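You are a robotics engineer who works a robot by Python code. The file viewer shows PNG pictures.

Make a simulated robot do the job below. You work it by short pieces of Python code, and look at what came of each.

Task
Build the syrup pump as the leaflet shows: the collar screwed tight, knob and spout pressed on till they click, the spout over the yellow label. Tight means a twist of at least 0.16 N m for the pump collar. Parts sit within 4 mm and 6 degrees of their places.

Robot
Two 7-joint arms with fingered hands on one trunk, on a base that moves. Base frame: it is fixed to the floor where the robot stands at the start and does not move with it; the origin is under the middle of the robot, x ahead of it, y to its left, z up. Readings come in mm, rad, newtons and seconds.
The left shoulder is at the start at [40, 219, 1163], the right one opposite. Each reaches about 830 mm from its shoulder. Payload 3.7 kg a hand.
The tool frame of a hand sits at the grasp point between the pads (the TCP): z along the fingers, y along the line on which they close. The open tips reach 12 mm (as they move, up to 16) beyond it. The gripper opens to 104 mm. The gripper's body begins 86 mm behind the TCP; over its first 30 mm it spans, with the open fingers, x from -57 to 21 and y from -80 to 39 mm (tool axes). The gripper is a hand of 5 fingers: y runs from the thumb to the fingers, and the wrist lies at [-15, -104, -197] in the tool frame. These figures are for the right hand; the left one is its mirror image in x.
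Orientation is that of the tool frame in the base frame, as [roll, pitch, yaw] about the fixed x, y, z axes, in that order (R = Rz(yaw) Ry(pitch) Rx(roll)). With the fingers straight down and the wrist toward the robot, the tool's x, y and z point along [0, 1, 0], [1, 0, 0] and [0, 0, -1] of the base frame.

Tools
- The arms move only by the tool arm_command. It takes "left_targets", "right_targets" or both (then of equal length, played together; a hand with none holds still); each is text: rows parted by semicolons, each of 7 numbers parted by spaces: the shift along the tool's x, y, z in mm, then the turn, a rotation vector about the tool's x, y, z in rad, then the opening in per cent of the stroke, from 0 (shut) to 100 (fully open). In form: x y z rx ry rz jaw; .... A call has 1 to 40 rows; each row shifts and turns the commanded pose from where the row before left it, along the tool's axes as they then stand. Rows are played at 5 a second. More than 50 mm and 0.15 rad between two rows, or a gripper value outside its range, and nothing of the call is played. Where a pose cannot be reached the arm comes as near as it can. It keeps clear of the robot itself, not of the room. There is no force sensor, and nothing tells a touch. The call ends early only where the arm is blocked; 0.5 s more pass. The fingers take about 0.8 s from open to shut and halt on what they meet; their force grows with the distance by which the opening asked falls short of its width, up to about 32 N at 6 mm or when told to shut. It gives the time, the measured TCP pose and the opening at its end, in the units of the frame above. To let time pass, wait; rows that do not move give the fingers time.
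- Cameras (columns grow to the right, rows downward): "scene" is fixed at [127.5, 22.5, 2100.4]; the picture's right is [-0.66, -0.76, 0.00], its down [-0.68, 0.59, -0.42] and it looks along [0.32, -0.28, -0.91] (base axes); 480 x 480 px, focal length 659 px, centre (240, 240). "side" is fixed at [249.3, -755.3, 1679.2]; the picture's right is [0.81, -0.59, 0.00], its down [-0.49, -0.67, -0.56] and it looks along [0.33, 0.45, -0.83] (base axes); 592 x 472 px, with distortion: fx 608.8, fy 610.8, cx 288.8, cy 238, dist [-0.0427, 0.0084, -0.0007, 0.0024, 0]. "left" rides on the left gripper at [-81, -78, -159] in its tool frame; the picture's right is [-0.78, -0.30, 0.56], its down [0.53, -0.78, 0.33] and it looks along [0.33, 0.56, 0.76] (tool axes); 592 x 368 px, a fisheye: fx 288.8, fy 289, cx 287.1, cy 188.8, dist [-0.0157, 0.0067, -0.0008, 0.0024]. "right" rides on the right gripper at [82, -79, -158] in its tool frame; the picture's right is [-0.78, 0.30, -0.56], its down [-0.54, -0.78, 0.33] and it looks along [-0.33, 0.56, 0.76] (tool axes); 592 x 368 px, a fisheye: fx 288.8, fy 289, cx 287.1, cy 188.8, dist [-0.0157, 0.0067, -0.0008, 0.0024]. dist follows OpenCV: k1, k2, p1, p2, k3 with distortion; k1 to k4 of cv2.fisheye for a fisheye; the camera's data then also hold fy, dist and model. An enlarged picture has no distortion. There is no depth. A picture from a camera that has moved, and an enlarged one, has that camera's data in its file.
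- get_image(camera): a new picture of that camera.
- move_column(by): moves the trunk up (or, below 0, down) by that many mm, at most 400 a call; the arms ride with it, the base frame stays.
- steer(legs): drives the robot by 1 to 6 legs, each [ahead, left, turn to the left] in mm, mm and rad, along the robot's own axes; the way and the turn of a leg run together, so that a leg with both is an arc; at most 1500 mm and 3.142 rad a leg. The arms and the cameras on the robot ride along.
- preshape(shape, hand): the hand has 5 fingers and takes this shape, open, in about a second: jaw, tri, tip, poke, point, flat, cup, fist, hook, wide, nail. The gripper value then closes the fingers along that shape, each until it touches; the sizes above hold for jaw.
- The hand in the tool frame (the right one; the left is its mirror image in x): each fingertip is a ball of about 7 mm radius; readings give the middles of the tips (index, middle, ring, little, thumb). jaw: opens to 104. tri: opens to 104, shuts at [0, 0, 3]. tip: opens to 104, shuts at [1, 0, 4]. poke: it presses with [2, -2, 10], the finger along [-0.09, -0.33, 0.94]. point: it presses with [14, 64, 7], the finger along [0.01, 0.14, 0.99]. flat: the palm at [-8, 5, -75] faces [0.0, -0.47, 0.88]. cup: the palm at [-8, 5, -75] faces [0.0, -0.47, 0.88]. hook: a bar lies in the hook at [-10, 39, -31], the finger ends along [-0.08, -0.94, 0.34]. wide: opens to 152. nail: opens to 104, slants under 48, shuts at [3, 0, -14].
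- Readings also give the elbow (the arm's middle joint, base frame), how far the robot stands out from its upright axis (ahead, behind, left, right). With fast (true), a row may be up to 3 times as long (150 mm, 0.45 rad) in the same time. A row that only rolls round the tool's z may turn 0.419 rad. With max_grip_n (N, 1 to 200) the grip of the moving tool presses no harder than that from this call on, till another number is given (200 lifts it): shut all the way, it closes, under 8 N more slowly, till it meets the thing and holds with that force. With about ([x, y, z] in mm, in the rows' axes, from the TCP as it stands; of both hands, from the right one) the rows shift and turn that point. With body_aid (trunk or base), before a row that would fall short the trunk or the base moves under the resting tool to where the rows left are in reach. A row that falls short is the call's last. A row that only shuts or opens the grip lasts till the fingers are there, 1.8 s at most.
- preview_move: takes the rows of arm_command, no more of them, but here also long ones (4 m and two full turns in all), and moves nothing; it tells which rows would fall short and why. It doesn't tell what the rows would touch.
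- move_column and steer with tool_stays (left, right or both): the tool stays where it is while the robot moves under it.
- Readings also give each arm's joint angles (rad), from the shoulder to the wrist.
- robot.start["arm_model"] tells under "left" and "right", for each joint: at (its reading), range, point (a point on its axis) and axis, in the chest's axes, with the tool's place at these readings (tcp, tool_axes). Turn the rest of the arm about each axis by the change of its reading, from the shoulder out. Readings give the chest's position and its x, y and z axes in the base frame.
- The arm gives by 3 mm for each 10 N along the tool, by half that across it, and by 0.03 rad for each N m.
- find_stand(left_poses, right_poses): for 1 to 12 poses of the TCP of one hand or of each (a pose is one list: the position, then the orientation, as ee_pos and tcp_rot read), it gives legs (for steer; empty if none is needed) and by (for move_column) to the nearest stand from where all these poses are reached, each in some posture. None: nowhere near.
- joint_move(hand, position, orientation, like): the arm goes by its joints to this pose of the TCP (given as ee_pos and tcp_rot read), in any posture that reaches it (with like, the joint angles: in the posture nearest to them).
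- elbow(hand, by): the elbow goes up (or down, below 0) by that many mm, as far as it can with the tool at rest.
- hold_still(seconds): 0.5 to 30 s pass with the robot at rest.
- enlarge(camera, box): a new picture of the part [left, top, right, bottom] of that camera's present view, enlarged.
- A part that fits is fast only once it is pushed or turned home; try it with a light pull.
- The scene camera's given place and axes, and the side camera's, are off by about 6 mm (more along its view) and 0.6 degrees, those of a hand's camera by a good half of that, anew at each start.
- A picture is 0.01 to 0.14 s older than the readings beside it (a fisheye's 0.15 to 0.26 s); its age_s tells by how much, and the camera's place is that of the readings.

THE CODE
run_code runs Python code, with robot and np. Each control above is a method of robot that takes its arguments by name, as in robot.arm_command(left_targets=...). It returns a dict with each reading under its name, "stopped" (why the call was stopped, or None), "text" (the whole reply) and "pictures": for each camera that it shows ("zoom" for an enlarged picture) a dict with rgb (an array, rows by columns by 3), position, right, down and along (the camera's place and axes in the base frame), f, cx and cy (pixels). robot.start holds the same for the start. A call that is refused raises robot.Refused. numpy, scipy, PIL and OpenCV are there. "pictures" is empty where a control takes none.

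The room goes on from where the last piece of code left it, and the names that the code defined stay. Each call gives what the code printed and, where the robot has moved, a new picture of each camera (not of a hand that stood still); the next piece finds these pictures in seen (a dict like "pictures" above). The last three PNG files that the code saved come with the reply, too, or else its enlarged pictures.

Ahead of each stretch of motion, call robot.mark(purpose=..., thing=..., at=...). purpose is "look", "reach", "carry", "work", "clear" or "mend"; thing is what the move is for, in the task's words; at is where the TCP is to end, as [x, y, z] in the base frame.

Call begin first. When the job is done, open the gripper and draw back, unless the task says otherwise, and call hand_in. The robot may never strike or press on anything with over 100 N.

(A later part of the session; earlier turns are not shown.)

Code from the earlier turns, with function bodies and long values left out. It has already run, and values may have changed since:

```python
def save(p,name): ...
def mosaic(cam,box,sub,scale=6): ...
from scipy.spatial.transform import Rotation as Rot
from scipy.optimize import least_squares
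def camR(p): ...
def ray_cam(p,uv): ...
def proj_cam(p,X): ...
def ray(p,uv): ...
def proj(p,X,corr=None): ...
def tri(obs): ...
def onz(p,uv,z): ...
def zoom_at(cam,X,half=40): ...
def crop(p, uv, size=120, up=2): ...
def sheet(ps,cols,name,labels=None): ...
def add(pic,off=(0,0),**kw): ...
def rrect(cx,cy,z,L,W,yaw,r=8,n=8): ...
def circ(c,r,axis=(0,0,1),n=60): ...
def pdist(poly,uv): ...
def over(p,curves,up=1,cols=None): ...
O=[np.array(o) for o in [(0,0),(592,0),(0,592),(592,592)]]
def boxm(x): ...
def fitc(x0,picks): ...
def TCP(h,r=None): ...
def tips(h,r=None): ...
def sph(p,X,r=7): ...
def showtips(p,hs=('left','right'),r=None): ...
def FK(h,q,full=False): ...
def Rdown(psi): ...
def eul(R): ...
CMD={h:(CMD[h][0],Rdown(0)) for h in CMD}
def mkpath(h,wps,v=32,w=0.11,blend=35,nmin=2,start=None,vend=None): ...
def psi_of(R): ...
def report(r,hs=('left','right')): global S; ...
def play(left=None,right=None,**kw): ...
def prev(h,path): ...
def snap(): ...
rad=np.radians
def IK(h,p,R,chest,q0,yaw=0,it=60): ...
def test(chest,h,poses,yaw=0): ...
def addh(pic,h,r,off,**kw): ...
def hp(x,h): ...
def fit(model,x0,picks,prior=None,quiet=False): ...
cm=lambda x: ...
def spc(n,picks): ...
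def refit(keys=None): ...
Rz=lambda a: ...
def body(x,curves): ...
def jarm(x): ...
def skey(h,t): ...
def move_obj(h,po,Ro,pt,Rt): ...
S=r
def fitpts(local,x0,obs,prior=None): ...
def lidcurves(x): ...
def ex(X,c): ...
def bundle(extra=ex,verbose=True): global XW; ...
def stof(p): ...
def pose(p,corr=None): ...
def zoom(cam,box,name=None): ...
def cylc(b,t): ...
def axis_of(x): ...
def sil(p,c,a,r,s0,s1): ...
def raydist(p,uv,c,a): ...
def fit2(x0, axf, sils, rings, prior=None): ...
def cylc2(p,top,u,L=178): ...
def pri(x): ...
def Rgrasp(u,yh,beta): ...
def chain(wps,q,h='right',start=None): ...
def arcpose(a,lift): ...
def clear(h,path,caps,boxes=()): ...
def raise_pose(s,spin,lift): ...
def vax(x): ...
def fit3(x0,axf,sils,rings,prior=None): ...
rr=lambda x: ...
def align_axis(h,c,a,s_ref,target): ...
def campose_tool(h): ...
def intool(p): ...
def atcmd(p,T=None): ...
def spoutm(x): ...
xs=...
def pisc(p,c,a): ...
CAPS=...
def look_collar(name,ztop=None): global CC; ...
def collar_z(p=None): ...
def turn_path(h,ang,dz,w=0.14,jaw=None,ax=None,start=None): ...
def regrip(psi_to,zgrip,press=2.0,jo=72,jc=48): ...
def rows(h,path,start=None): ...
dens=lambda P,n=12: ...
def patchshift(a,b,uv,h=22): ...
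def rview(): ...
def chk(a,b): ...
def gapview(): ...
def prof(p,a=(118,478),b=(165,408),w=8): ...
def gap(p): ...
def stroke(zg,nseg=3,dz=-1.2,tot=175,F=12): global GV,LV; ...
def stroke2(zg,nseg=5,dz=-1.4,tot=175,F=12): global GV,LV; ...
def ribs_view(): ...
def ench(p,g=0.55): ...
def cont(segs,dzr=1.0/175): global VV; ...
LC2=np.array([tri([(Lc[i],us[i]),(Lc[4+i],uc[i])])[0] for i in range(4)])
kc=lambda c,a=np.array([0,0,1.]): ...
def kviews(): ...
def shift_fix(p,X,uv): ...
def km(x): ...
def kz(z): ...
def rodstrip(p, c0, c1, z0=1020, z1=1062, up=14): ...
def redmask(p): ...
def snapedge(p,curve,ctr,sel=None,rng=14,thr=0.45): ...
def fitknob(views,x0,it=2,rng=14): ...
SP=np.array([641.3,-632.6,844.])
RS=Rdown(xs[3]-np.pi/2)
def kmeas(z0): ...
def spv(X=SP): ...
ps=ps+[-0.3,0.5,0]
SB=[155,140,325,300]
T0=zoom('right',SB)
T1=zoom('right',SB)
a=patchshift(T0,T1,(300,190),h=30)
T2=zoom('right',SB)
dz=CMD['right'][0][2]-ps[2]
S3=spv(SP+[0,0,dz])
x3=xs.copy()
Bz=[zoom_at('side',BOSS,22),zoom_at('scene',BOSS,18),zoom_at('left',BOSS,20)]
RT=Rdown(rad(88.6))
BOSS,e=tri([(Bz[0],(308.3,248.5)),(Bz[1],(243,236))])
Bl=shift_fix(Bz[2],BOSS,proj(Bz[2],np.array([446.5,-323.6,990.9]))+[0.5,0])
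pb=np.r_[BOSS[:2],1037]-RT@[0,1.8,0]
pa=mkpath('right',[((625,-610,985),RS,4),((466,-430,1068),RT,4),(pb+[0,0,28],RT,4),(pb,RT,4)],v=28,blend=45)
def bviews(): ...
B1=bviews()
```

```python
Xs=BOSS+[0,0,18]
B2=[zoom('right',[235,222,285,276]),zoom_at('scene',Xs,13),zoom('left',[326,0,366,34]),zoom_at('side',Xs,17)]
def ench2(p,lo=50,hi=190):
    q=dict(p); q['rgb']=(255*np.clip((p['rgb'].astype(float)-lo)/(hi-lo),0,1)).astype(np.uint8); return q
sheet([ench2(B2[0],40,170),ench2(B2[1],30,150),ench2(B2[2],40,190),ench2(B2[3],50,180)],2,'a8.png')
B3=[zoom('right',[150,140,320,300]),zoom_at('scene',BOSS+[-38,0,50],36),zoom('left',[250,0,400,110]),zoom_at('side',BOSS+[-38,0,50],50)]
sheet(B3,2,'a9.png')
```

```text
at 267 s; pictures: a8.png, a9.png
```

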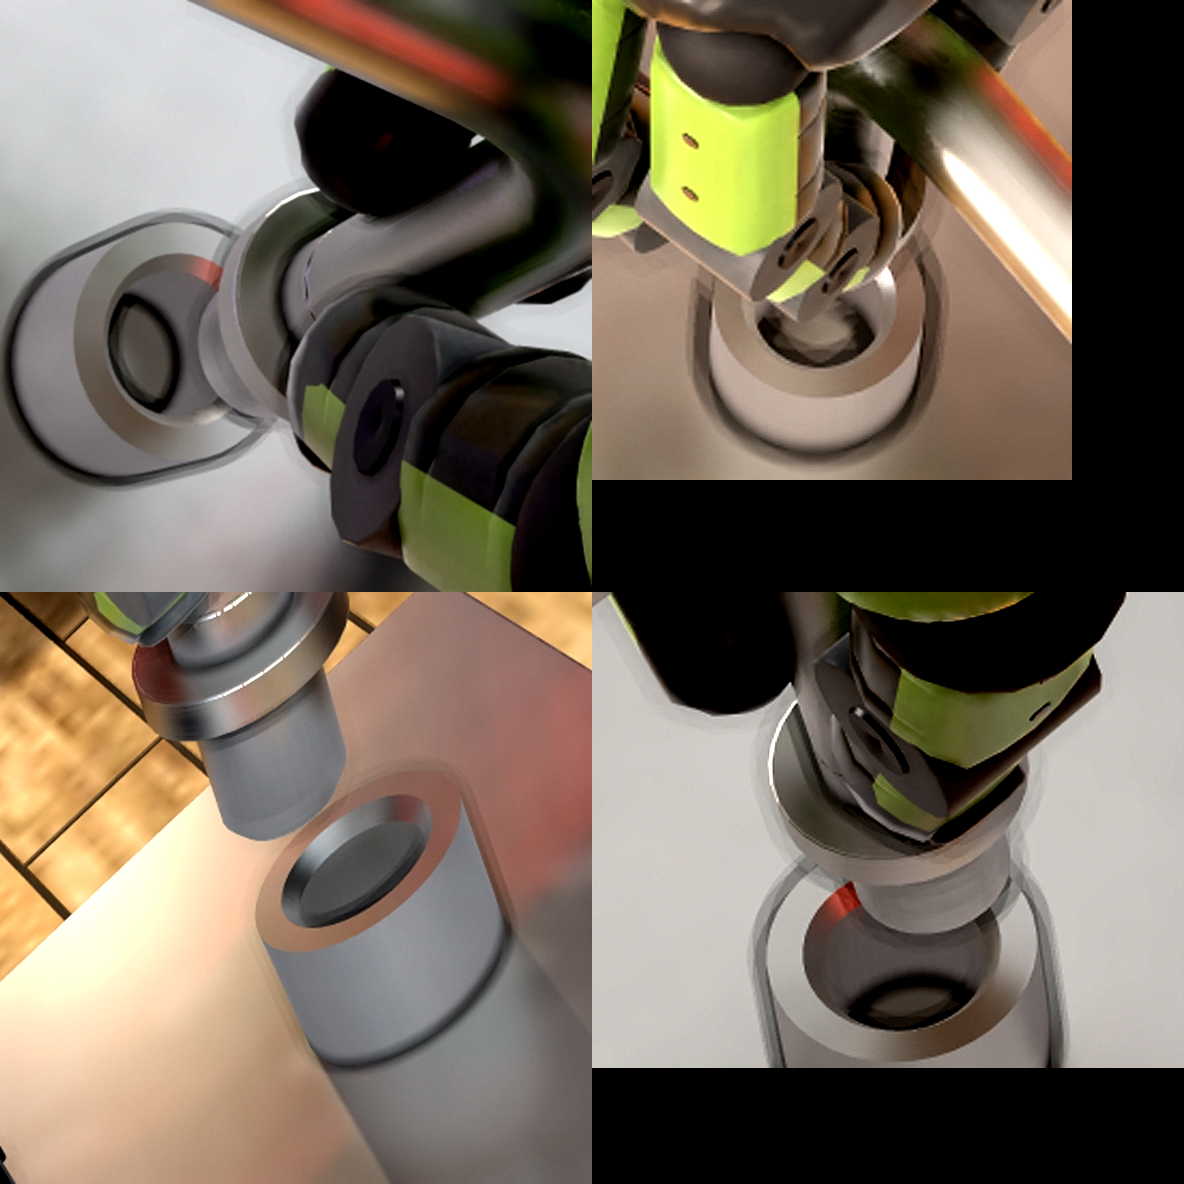

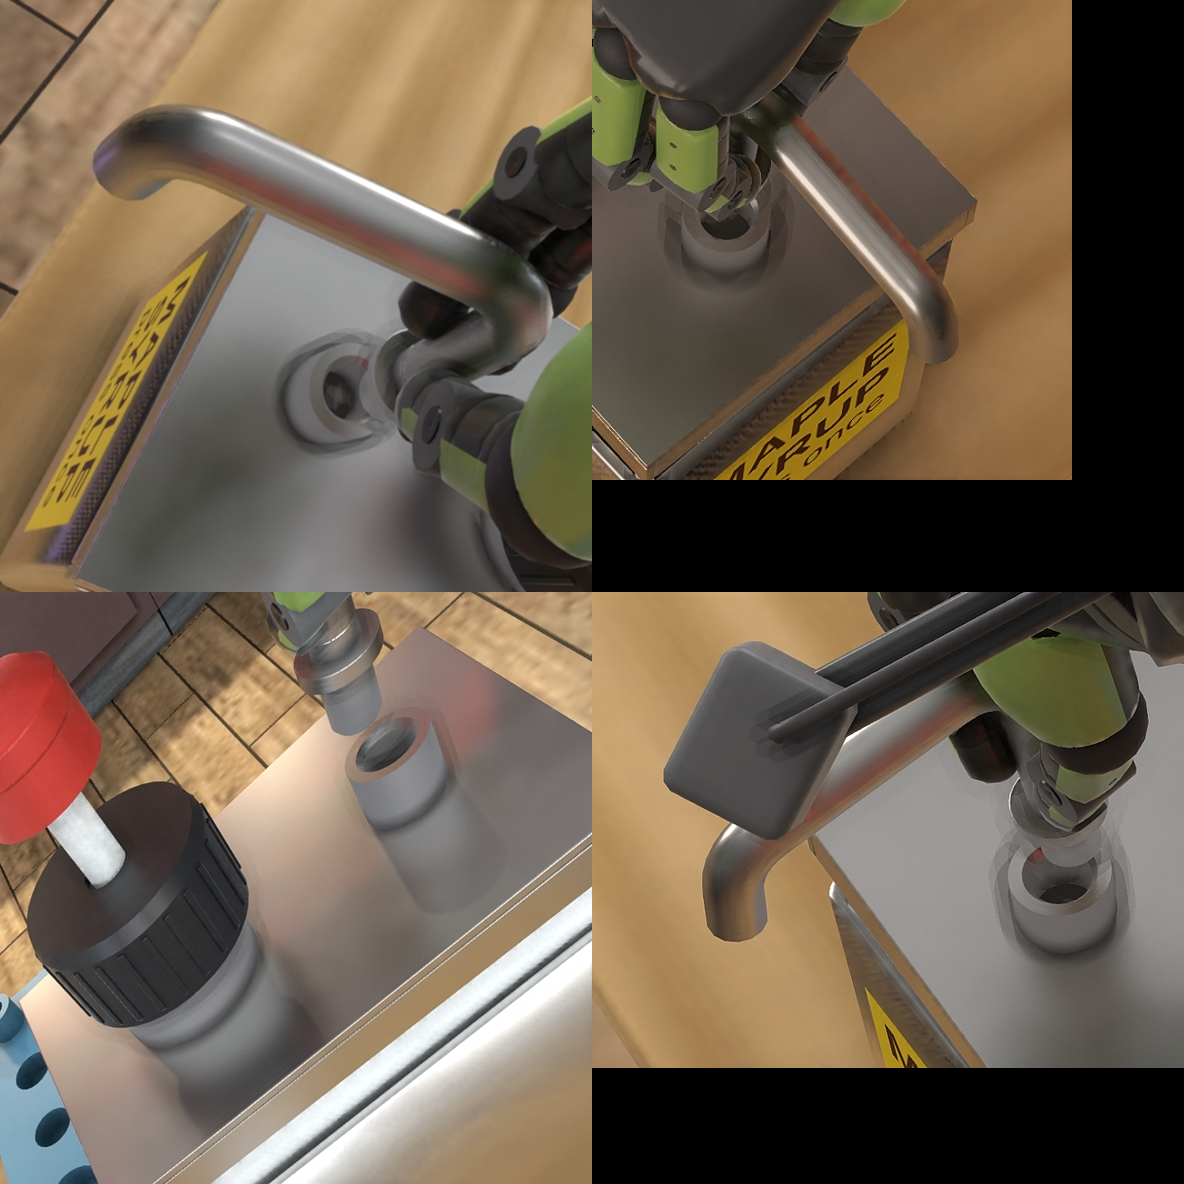

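```python
def camfix(p,picks,off):
    """small rotation of camera so the socket's rims match the picks"""
    o,R=pose(p)
    def mk(w): q=dict(p); q['fix']=(o,R@Rot.from_rotvec([w[0],w[1],0]).as_matrix()); return q
    def res(w):
        q=mk(w); return [pdist(proj(q,circ(BOSS,r)),np.array(uv,float)-off) for r,uvs in picks for uv in uvs]
    s=least_squares(res,[0,0.],x_scale=1e-3); print(p['cam'],np.degrees(s.x).round(2),np.round(res(s.x),1)); return mk(s.x)
Br=camfix(B2[0],[(12.1,[(75,320),(100,255),(170,221),(115,430),(180,455)]),(8.9,[(108,325),(170,254),(185,427)])],O[0])
Bl=camfix(B2[2],[(12.1,[(256,915),(462,805),(290,952),(430,770)]),(8.9,[(282,900),(433,820),(310,928),(410,795)])],O[2])
Bs=camfix(B2[3],[(12.1,[(767,960),(1038,940),(900,1060)]),(8.9,[(803,960),(1001,945),(900,1030)])],O[3])
LPARK=Bl['fix']
def stm(x,cams=None):
    a=np.array([x[3],x[4],1.]); a/=np.linalg.norm(a); c=x[:3]
    out=[circ(c,x[5],a),circ(c+a*x[6],x[8],a),circ(c+a*x[7],x[8],a)]
    for p in (cams or [Bl,Bs]): out+=sil(p,c,a,x[9],0,16)
    return out
pks=[(Bl,0,[(226,829),(245,838),(268,840),(295,831),(318,813),(335,790)],O[2]),
(Bl,2,[(133,668),(140,690),(160,703),(200,702),(245,683),(290,650),(322,610)],O[2]),
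(Bl,1,[(150,728),(175,740),(215,737),(260,718),(300,688),(335,650),(349,615)],O[2]),
(Bs,2,[(797,702),(776,740),(770,772),(782,812),(815,843),(870,857),(1025,770)],O[3]),
(Bs,1,[(800,845),(840,874),(885,885),(940,877),(990,848),(1022,805)],O[3]),
(Bs,0,[(862,908),(890,927),(925,934),(965,926),(995,905)],O[3]),
(Br,2,[(318,189),(275,207),(248,245),(238,290),(247,340),(275,385)],O[0]),
(Br,1,[(238,235),(221,280),(222,330),(245,378),(280,410)],O[0]),
(Br,0,[(210,305),(198,340),(205,375),(225,402)],O[0])]
xq=fit(stm,np.array([447.5,-326,1000,0,0,6.3,14,18,10.8,7]),pks,prior=lambda x:[x[9]-7])
ax_=[np.array([BOSS,BOSS+[0,0,28]])]
sheet([over(ench2(p),stm(xq)[:3]+[circ(BOSS,8.9)]+ax_) for p in (Br,B2[1],Bl,Bs)],2,'a8.png')
```

```text
right [ 0.4 -0.1] [ 0.9  2.6 -1.2  0.5 -3.7 -2.6 -3.   0.7]
left [-0.1  0.1] [-0.6 -0.3 -0.1  0.2 -0.5 -0.7 -0.4 -0.6]
side [-0. -0.] [-0.9 -0.2 -0.1 -0.5 -1.2  0.2]
fit [450.08, -326.725, 1002.43, -0.087, 0.036, 6.866, 14.842, 18.81, 10.969, 7.0] res [ 0.3 -3.5  0.3  2.1  0.5 -2.3  0.  -2.1 -0.9  0.9  0.7  0.3 -1.7  0.8 -1.2 -0.6 -0.1 -0.9  0.8  0.7 -3.3 -2.1  0.9  2.5  2.4 -0.1  8.3  0.1  0.9  2.6  3.1
  2.6  1.7  6.   1.6  0.2  0.4  0.7  1.1  0.7 -2.4 -3.6 -4.9 -5.3  2.7 -1.  -2.9 -6.1 -8.1 -0.3 -1.6 -3.3 -3.9  0. ]
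at 267 s; pictures: a8.png
```

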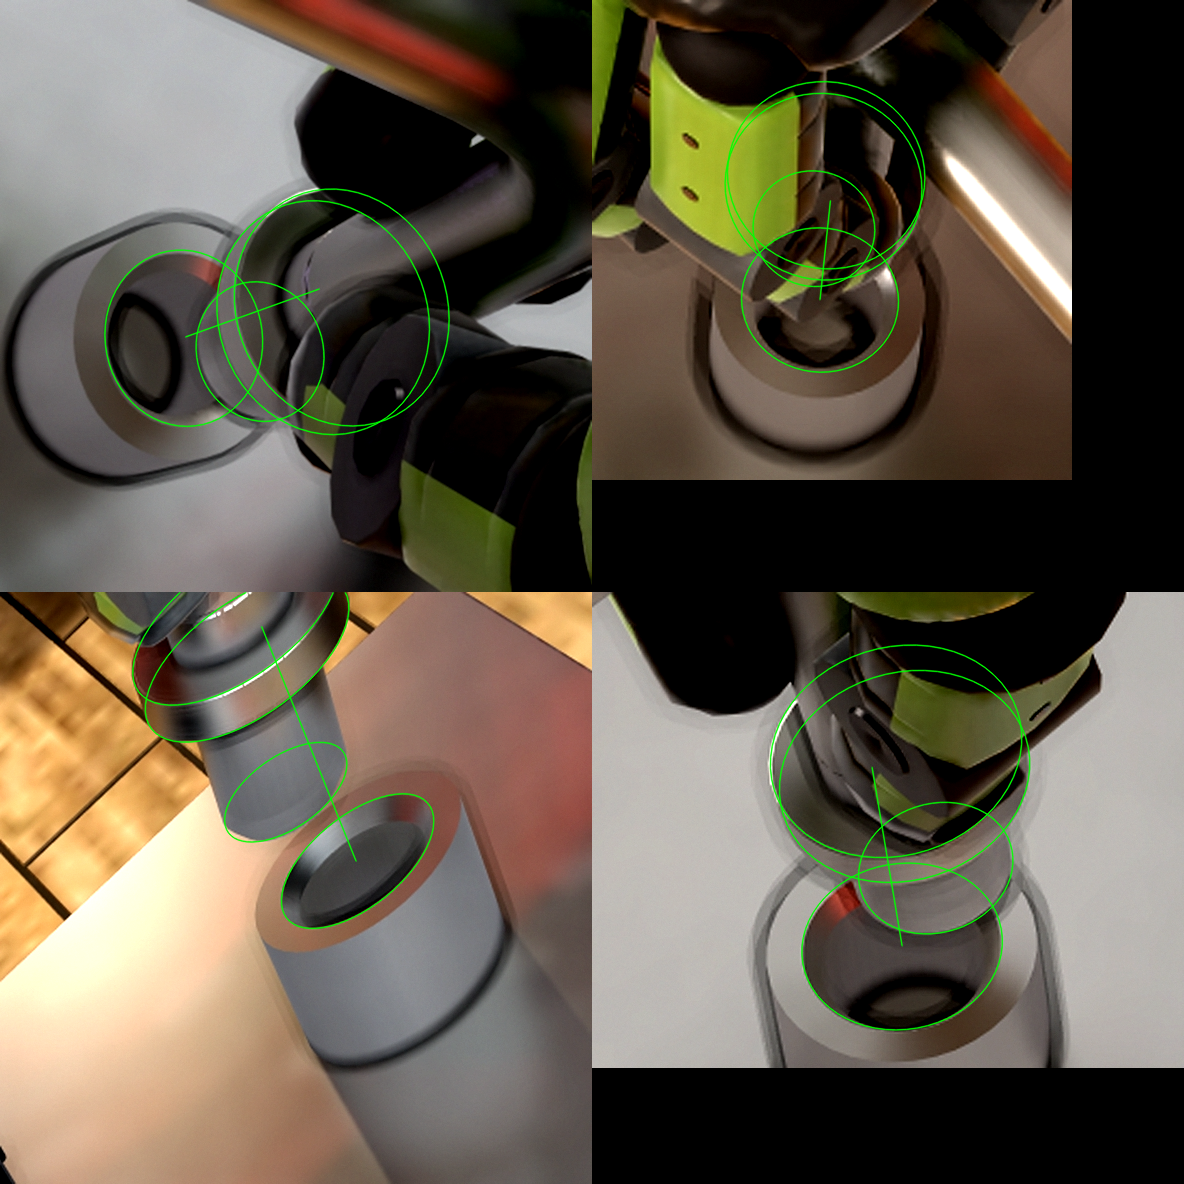

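```python
TIP=np.array([370.,-324,1040])
B4=[zoom('left',[331,3,353,22]),zoom_at('side',Xs+[3,-1,-2],10),zoom_at('side',TIP+[0,0,8],16),zoom_at('scene',TIP+[0,0,8],13)]
B4[0]['fix']=LPARK
v=lambda X,h=25:np.array([X,X+[0,0,h]])
xq2=xq.copy(); cur=lambda p,x:stm(x,[p])
sheet([over(ench2(B4[0],40,190),cur(B4[0],xq2)),over(ench2(B4[1],60,170),cur(B4[1],xq2)),over(B4[2],[v(TIP)]),over(B4[3],[v(TIP)])],2,'a8.png')
sheet([ench2(B4[0],40,190),ench2(B4[1],60,170)],2,'a9.png')
```

```text
at 267 s; pictures: a8.png, a9.png
```

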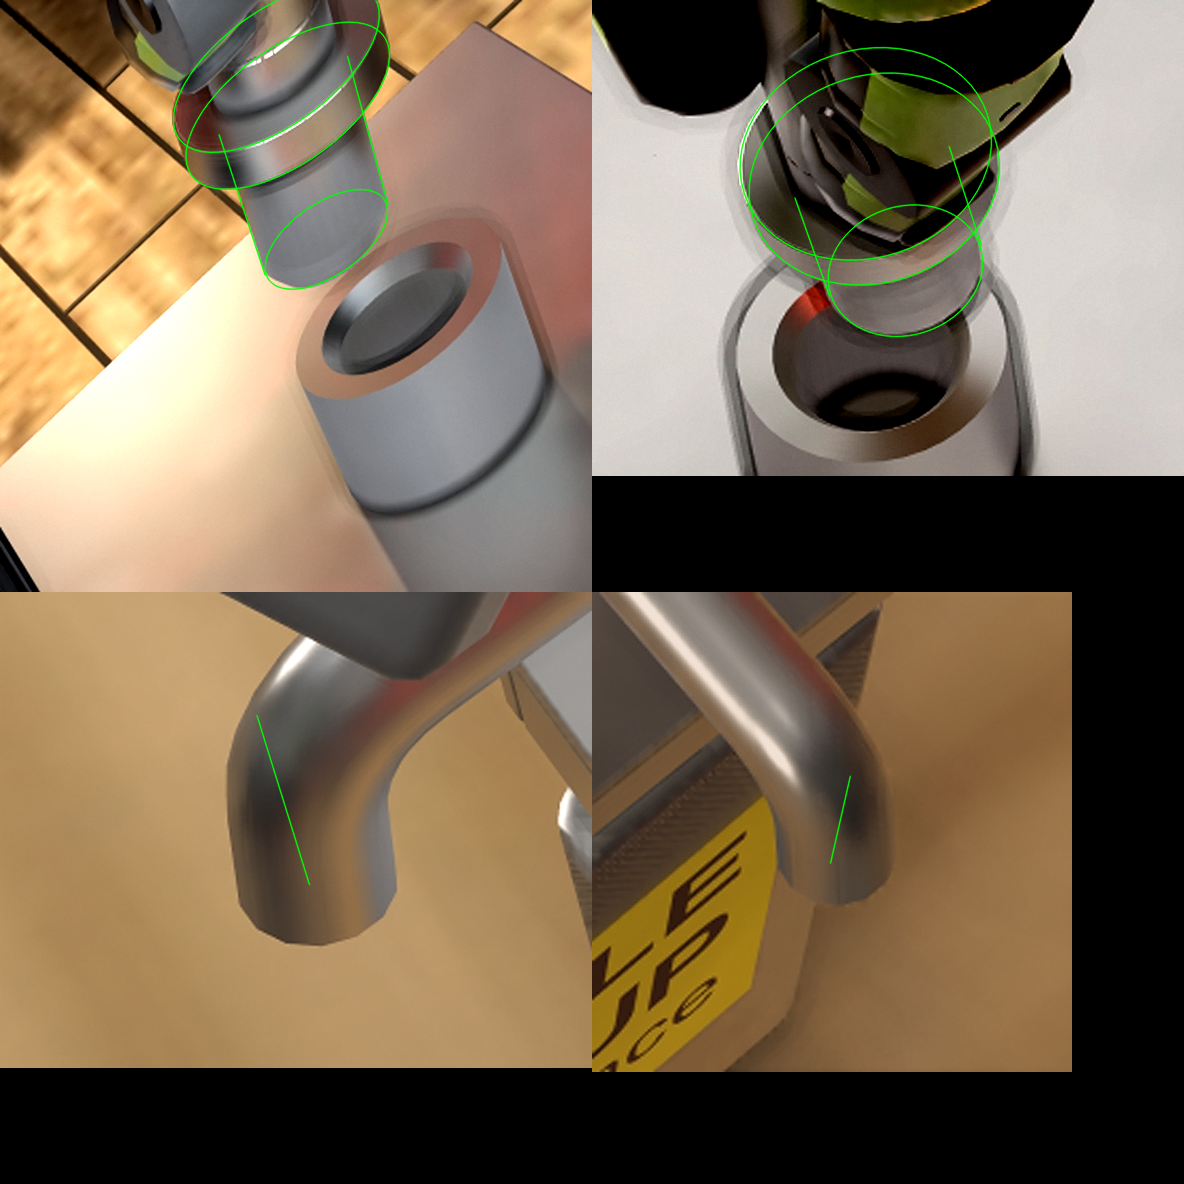

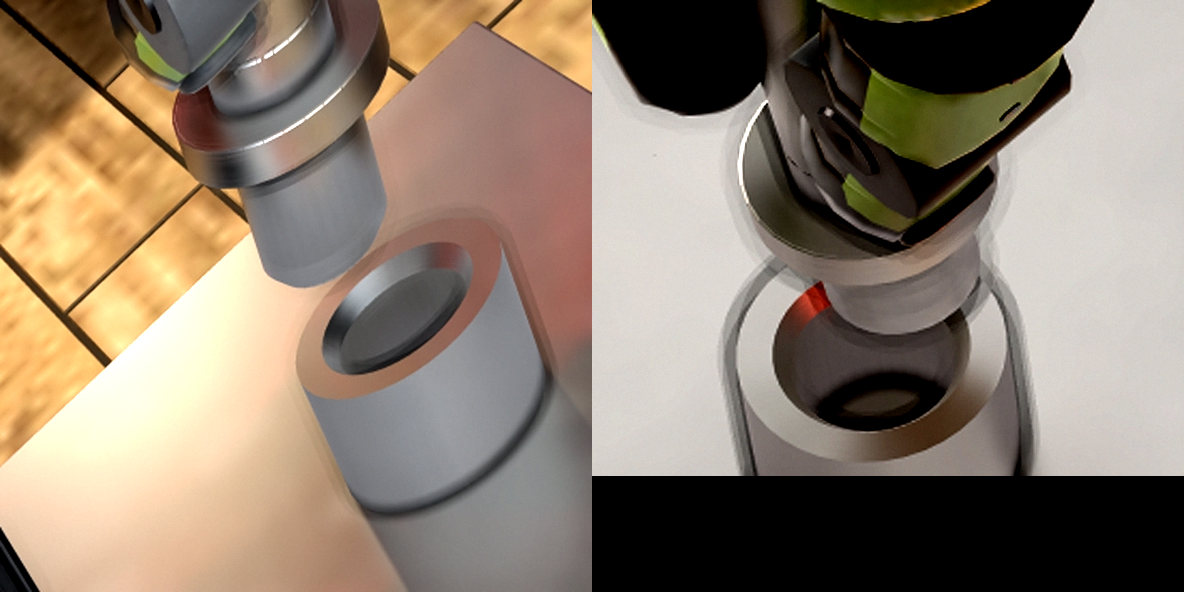

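```python
TIP,e=tri([(B4[2],(317,300)),(B4[3],(244,266))]); print(TIP,e)
a=np.array([xq[3],xq[4],1.]); a/=np.linalg.norm(a); c=xq[:3]
u=TIP-c; h_=u@a; u=u-a*h_; Ltip=np.linalg.norm(u); u/=Ltip; print('tip out',Ltip,'up',h_)
Ro=np.c_[u,np.cross(a,u),a]; Rt=Rz(rad(179.7))
p1,R1=move_obj('right',c,Ro,np.r_[BOSS[:2],995.5],Rt); print(p1,psi_of(R1),np.degrees(Rot.from_matrix(R1@CMD['right'][1].T).as_rotvec()))
print(clear('right',[(p1-[0,0,k],R1,4) for k in (0,10,19.5)],CAPS))
pa=mkpath('right',[(p1+[0,0,3],R1,4),(p1,R1,4)],v=4,w=0.035)
print(len(pa),prev('right',pa+[(p1-[0,0,28],R1,4)]))
play(right=pa)
def sviews(dz=12):
    X=BOSS+[0,0,dz]; return [zoom('right',[235,222,285,276]),zoom_at('scene',BOSS+[30,0,50],40),zoom('left',[326,0,366,34]),zoom_at('side',X,17)]
B5=sviews(); xg=np.r_[BOSS[:2],995.5,0,0,xq[5:]]
sheet([over(ench2(p),stm(xg,[p])[:3]) if i>1 else p for i,p in enumerate(B5)],2,'a8.png')
```

```text
[ 370.1 -324.9 1039.9] [0.0, 0.0]
tip out 76.38449455657906 up 44.33202409474364
[ 445.8 -326.3 1030.2] 88.48487908157271 [ 2.  5. -0.]
{'spout': (np.float64(336.8), 2, 5), 'spout2': (np.float64(305.7), 2, 5), 'cyl': (np.float64(31.8), 2, 17), 'rod': (np.float64(15.7), 2, 17), 'col': (np.float64(25.6), 2, 17), 'knob': (np.float64(1.6), 2, 17), 'pump': (np.float64(22.8), 2, 1), 'leaf': (np.float64(301.2), 2, 17)}
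5 every row is in reach
right fingertips at the last pose, as now bent (base frame): [[437.0, -316.0, 1000.0], [455.0, -317.0, 998.0], [477.0, -335.0, 1065.0], [489.0, -335.0, 1070.0], [446.0, -337.0, 1000.0]]
right t=267.8 p=[ 448.2 -325.7 1030.6] psi=88.4 err=[2.4 0.6 0.4] rerr(deg)=[0.12, 0.11, -0.07] grip=7.0 q=[1.76, 0.75, -1.59, 2.0, 2.04, -0.99, -0.34] elbow=[365.4, -713.8, 1206.2]
at 268 s; pictures: scene, right, side, a8.png
```

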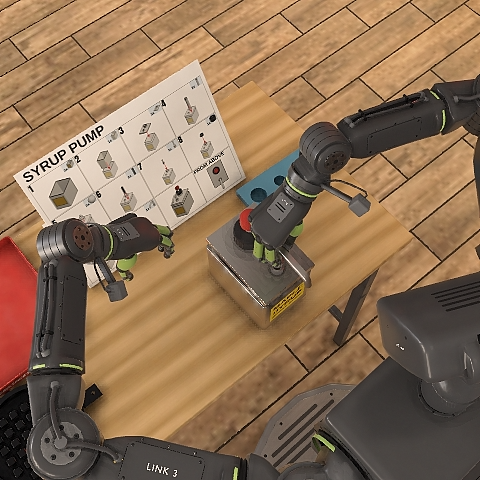

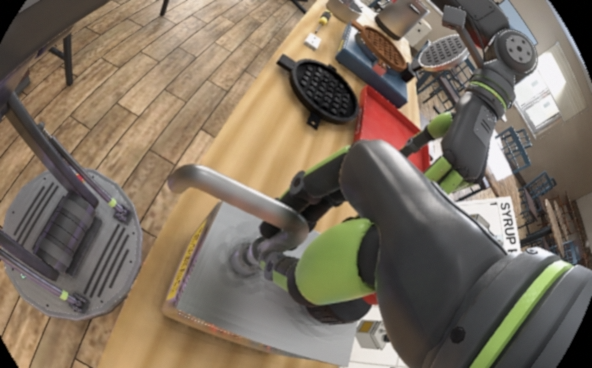

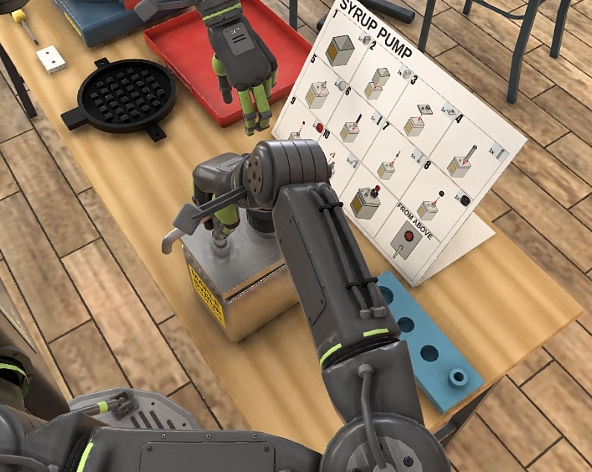

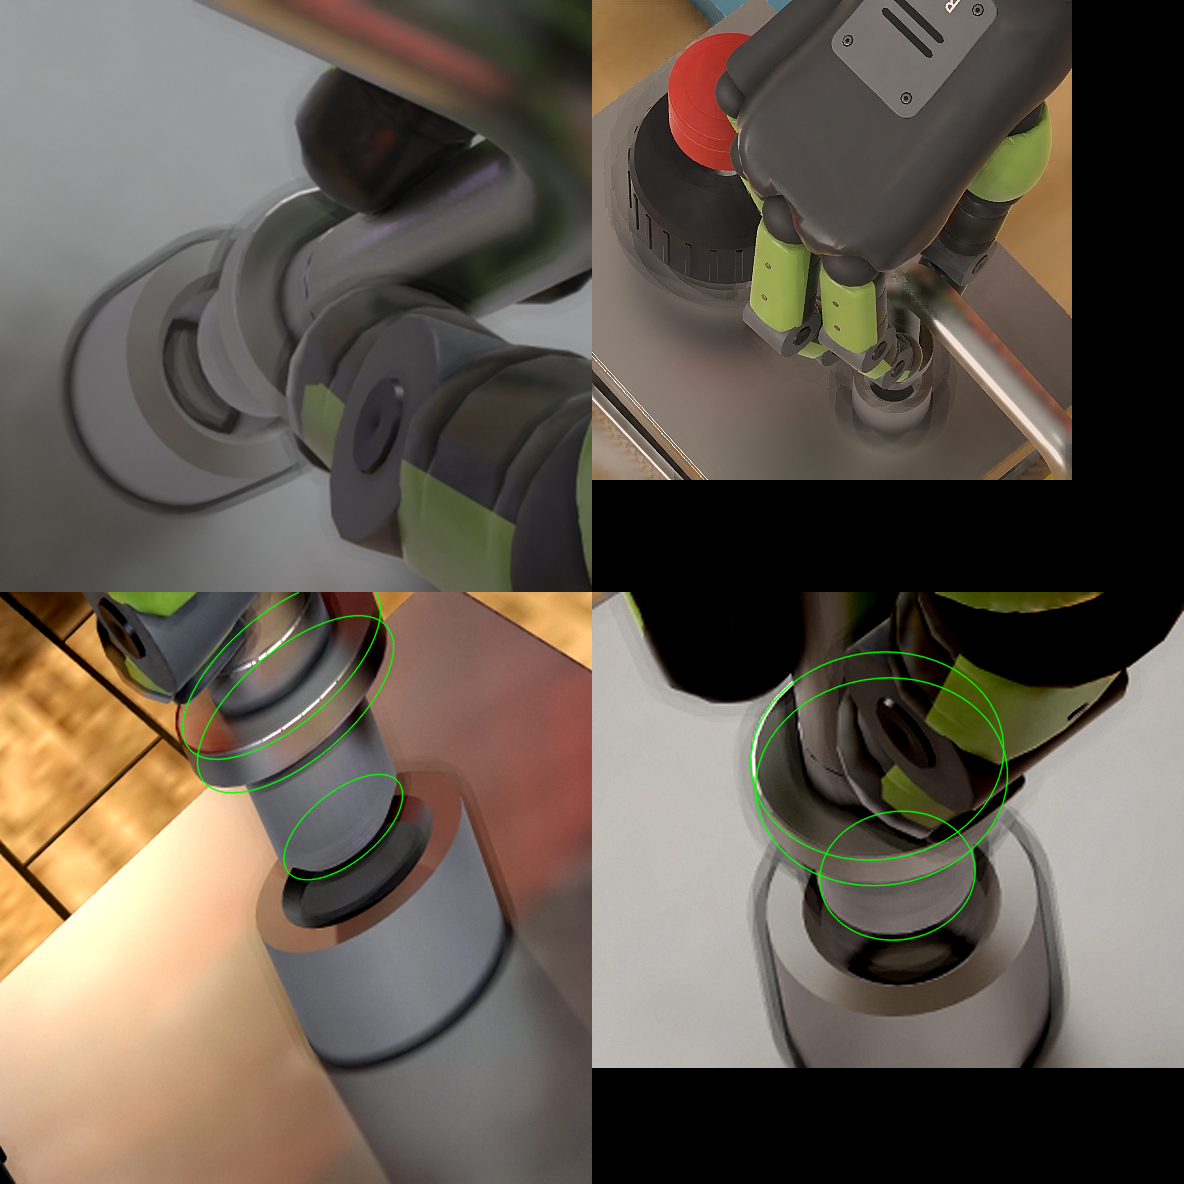

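```python
pS=p1+[-0.3,0,0]; RSp=R1
sz=lambda d:pS-[0,0,d]
pa=[(sz(d),RSp,4) for d in (2,5,8.5,12,15,17)]
play(right=pa)
B6=sviews(8); xg=np.r_[BOSS[:2],995.5-17,0,0,xq[5:]]
sheet([over(ench2(p),stm(xg,[p])[1:3]) if i>1 else p for i,p in enumerate(B6)],2,'a8.png')
```

```text
right t=269.5 p=[ 446.2 -327.4 1014.4] psi=88.4 err=[ 0.7 -1.1  1.2] rerr(deg)=[0.12, 0.11, -0.07] grip=7.0 q=[1.74, 0.75, -1.63, 2.02, 2.01, -0.95, -0.35] elbow=[364.5, -712.3, 1202.9]
at 269 s; pictures: scene, right, side, a8.png
```

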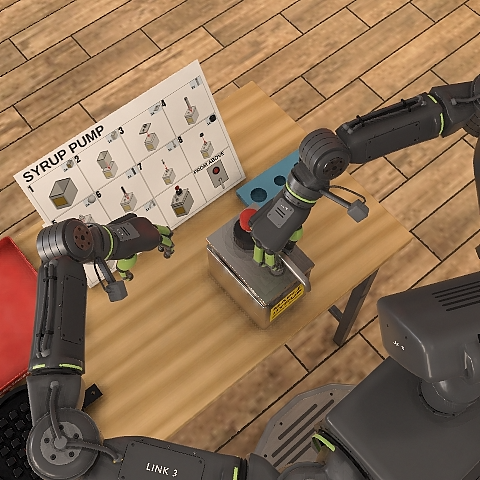

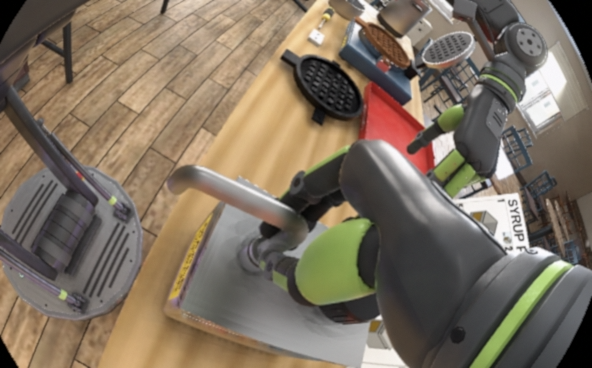

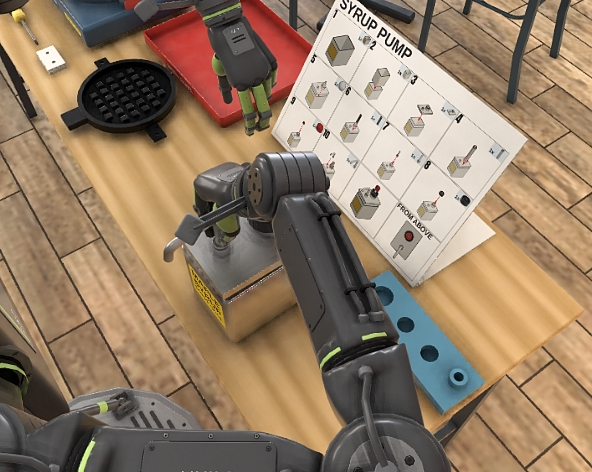

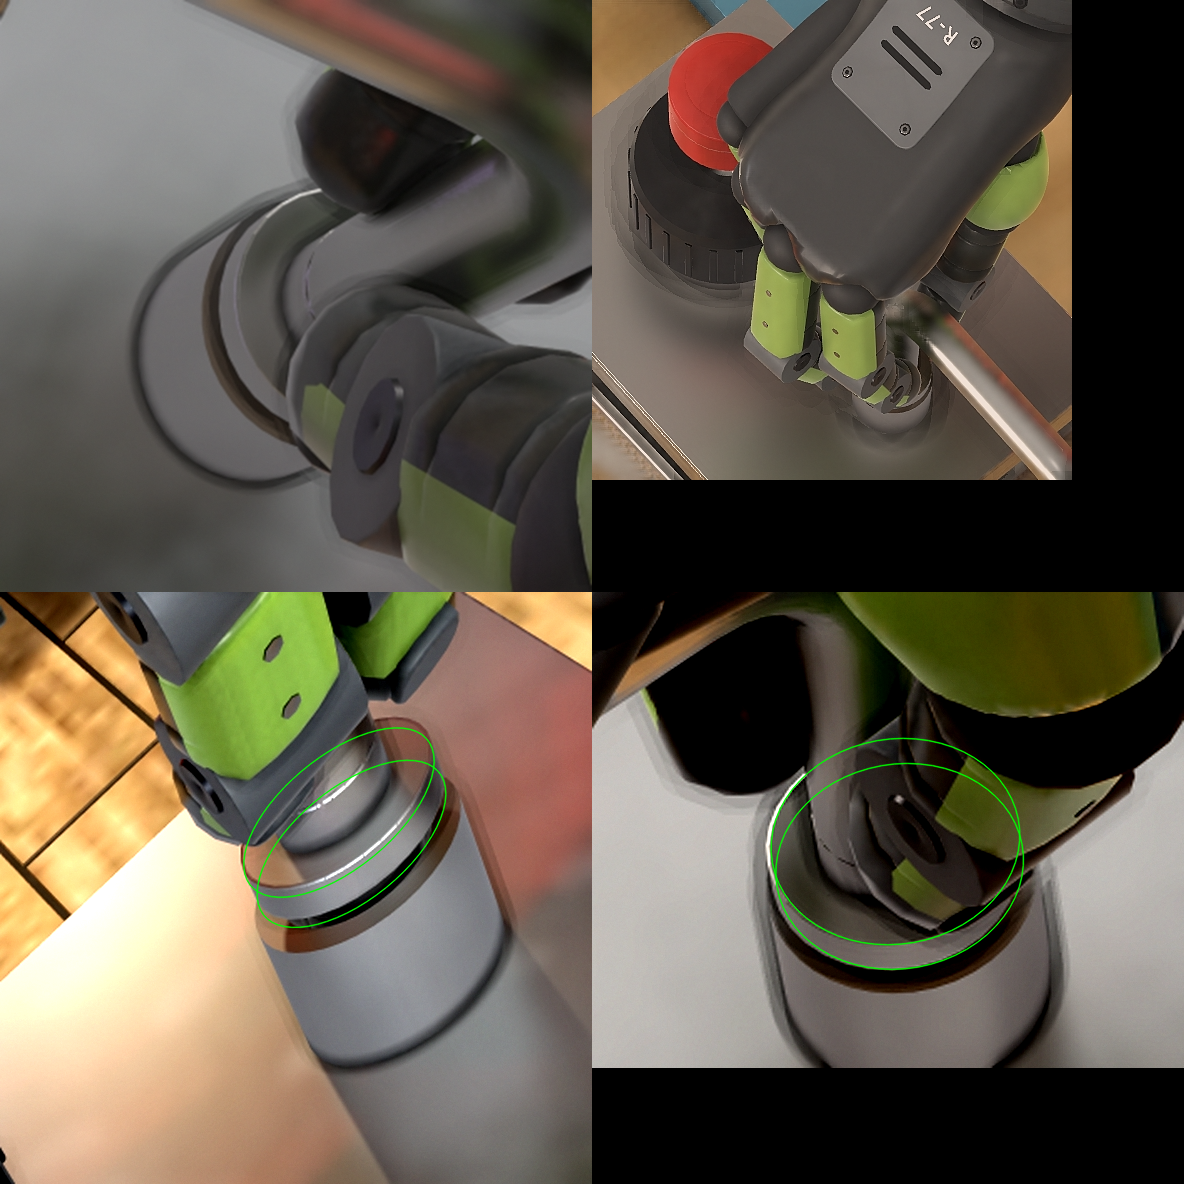

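```python
TIPg=np.r_[BOSS[0]-76.4,BOSS[1]+0.4,995.5-16.5+44.3]
B7=[zoom_at('side',TIPg+[0,0,6],16),zoom_at('scene',TIPg+[0,0,6],13)]
C7=[zoom_at('scene',X,14) for X in (LC2[0],LC2[2],LC2[3])]
sheet([over(p,[circ(TIPg,7)]) for p in B7]+[None]+C7,3,'a8.png')
```

```text
at 269 s; pictures: a8.png
```

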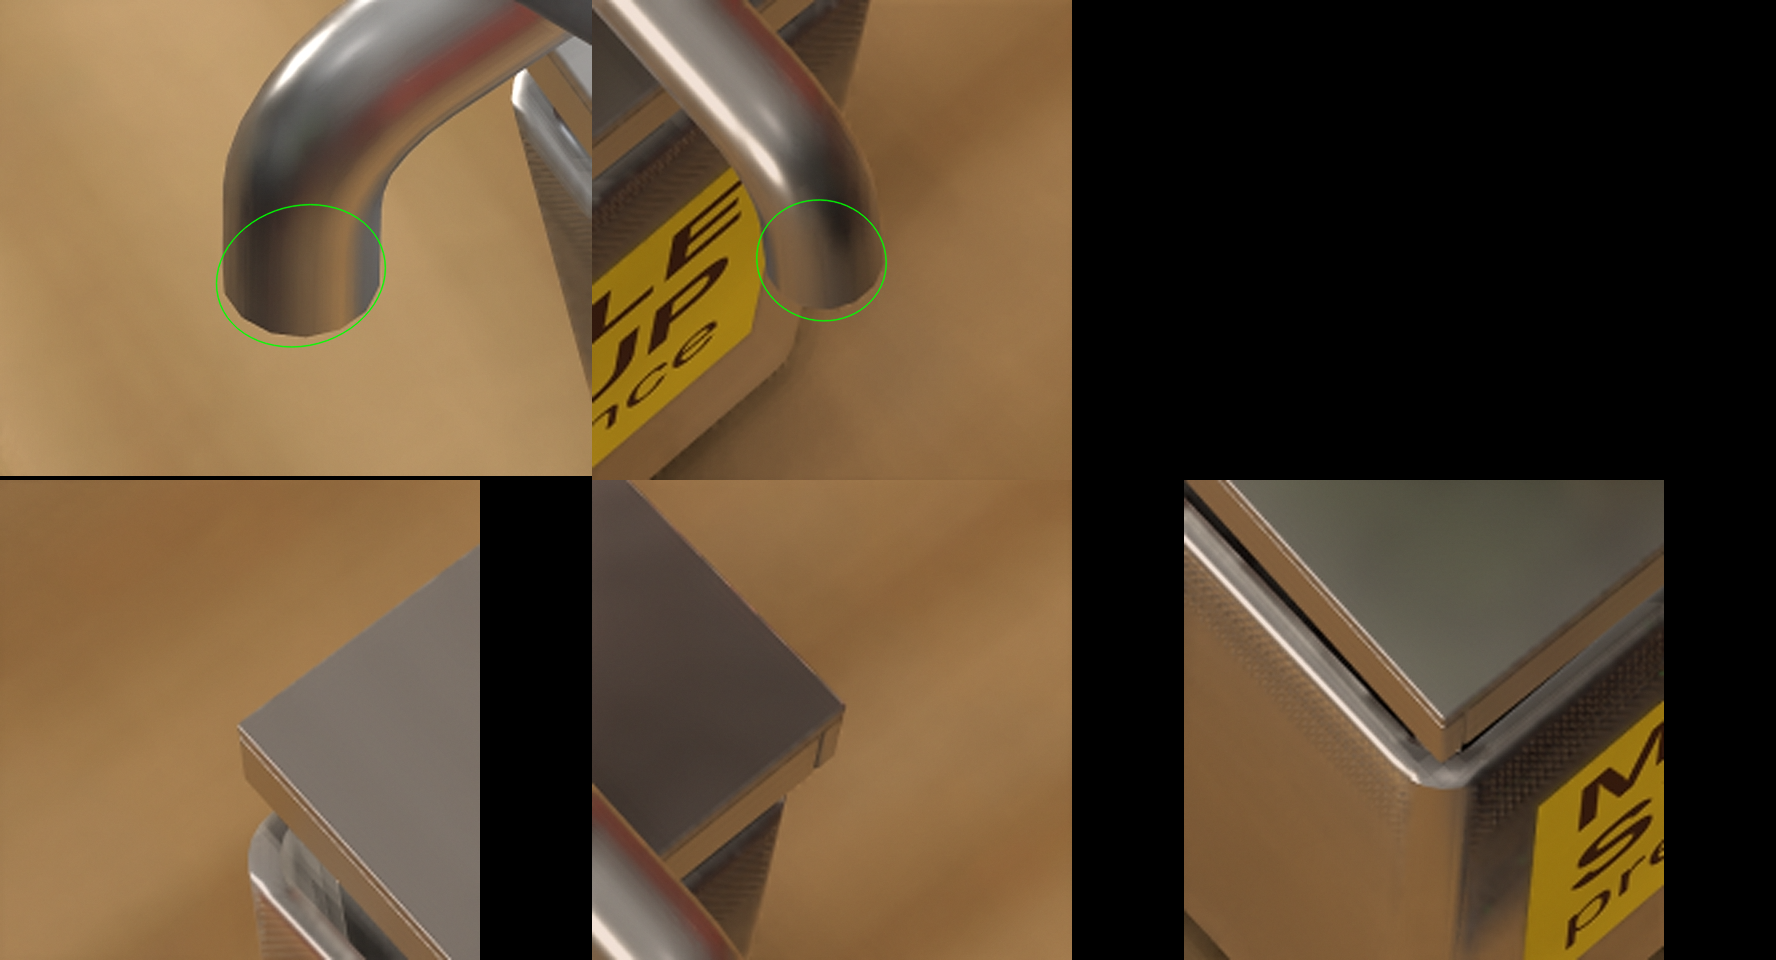

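```python
c3=np.array([onz(p,uv,974.7) for p,uv in zip(C7,[(238,246),(253,228),(261,239)])]); d=c3[0]-c3[2]; print(c3,'lid yaw',np.degrees(np.arctan2(d[1],d[0])))
robot.mark(purpose='work',thing='spout',at=sz(19.5).round(0).tolist())
pa=[(sz(d),RSp,0) for d in (17.5,20,23,26,28.5,29.5)]
play(right=pa,max_grip_n=26)
B8=sviews(8); xg=np.r_[BOSS[:2],991.1-xq[6],0,0,xq[5:]]
sheet([over(ench2(p),stm(xg,[p])[2:3]) if i>1 else p for i,p in enumerate(B8)],2,'a8.png'); print(S['right_fingertips'])
```

```text
[[ 580.5 -266.   974.7]
 [ 408.2 -384.6  974.7]
 [ 409.8 -264.2  974.7]] lid yaw -0.6219301001645877
right t=270.9 p=[ 448.  -325.8 1010.6] psi=88.3 err=[2.5 0.5 9.9] rerr(deg)=[0.68, -0.42, -0.18] grip=5.1 q=[1.73, 0.76, -1.63, 2.02, 1.99, -0.93, -0.35] elbow=[365.3, -711.8, 1202.4]
[[10.4, 9.1, 3.3], [-5.8, 9.3, 3.0], [-25.3, -4.1, -64.9], [-36.8, -5.4, -71.1], [2.7, -10.3, 1.9]]
at 271 s; pictures: scene, right, side, a8.png
```

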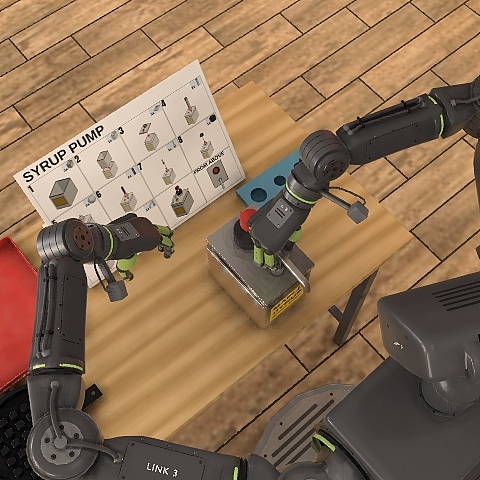

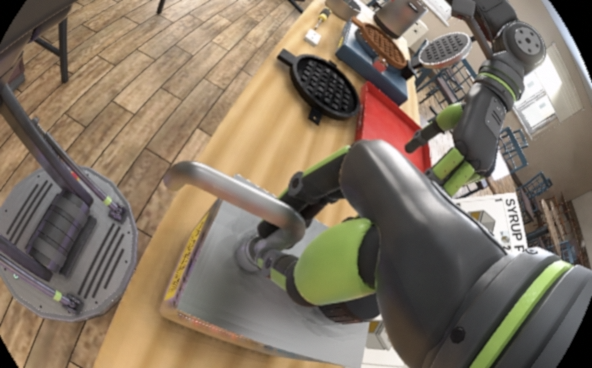

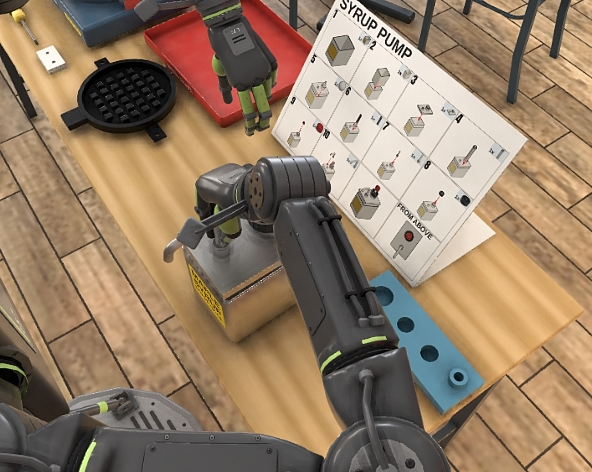

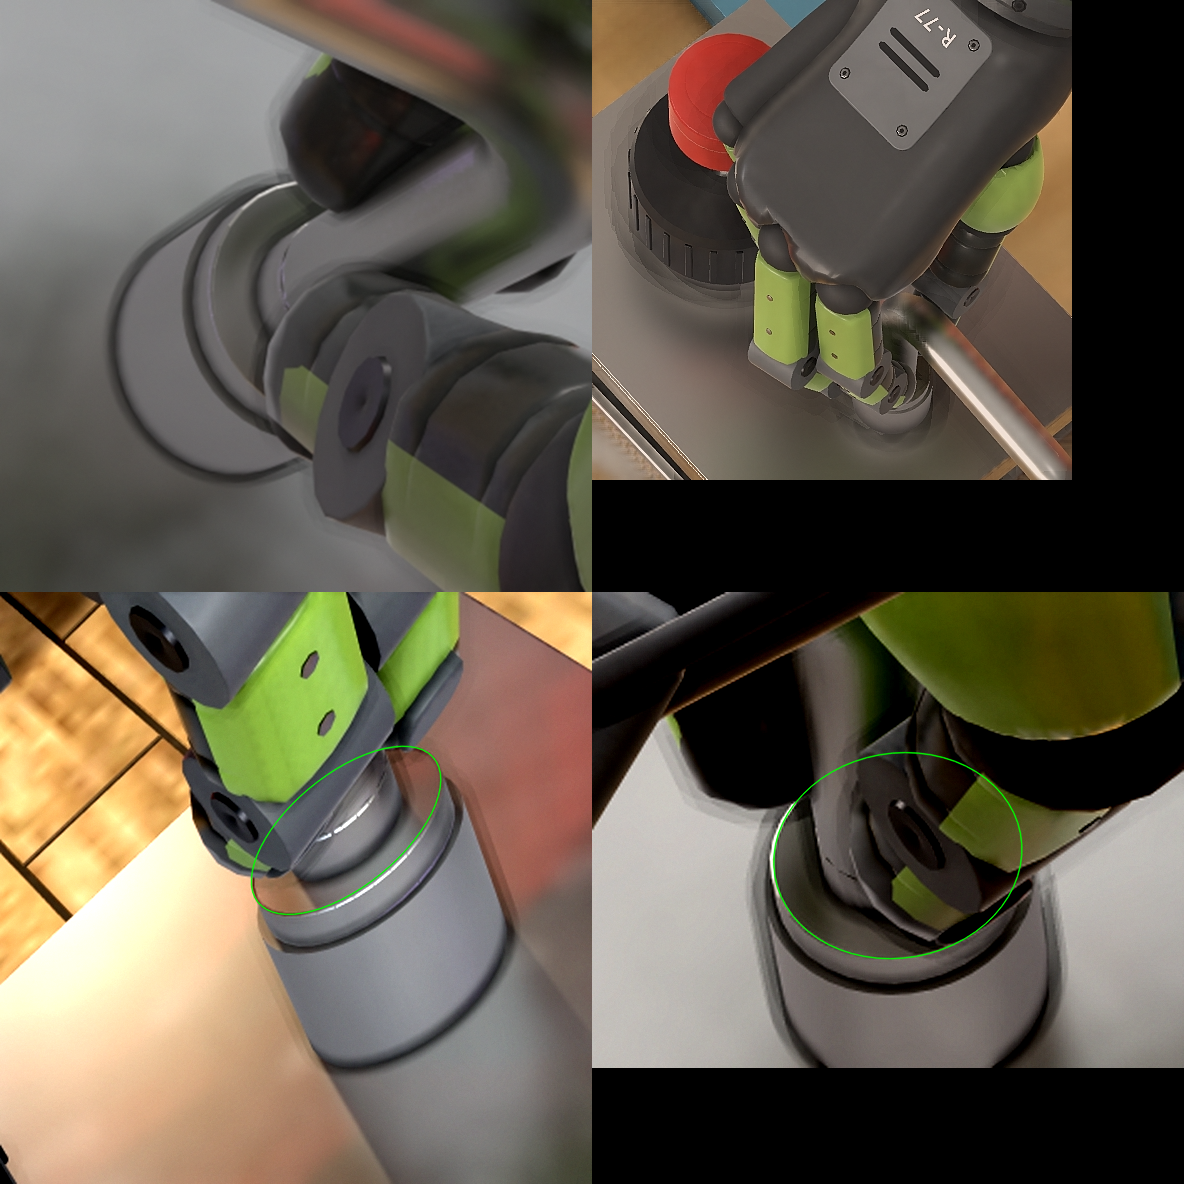

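```python
W5=zoom('left',[225,0,455,200])
pa=[(sz(d),RSp,0) for d in (27,23.5,20.5,18,16,14.8)]
play(right=pa)
B9=sviews(8); W6=zoom('left',[225,0,455,200])
sheet([ench2(B8[2]),ench2(B9[2]),W5,W6],2,'a8.png')
```

```text
right t=272.3 p=[ 448.4 -327.7 1012.9] psi=88.3 err=[ 2.9 -1.4 -2.5] rerr(deg)=[-0.0, -0.06, -0.18] grip=4.2 q=[1.74, 0.75, -1.62, 2.02, 2.0, -0.95, -0.35] elbow=[365.2, -711.6, 1201.4]
at 272 s; pictures: scene, right, side, a8.png
```

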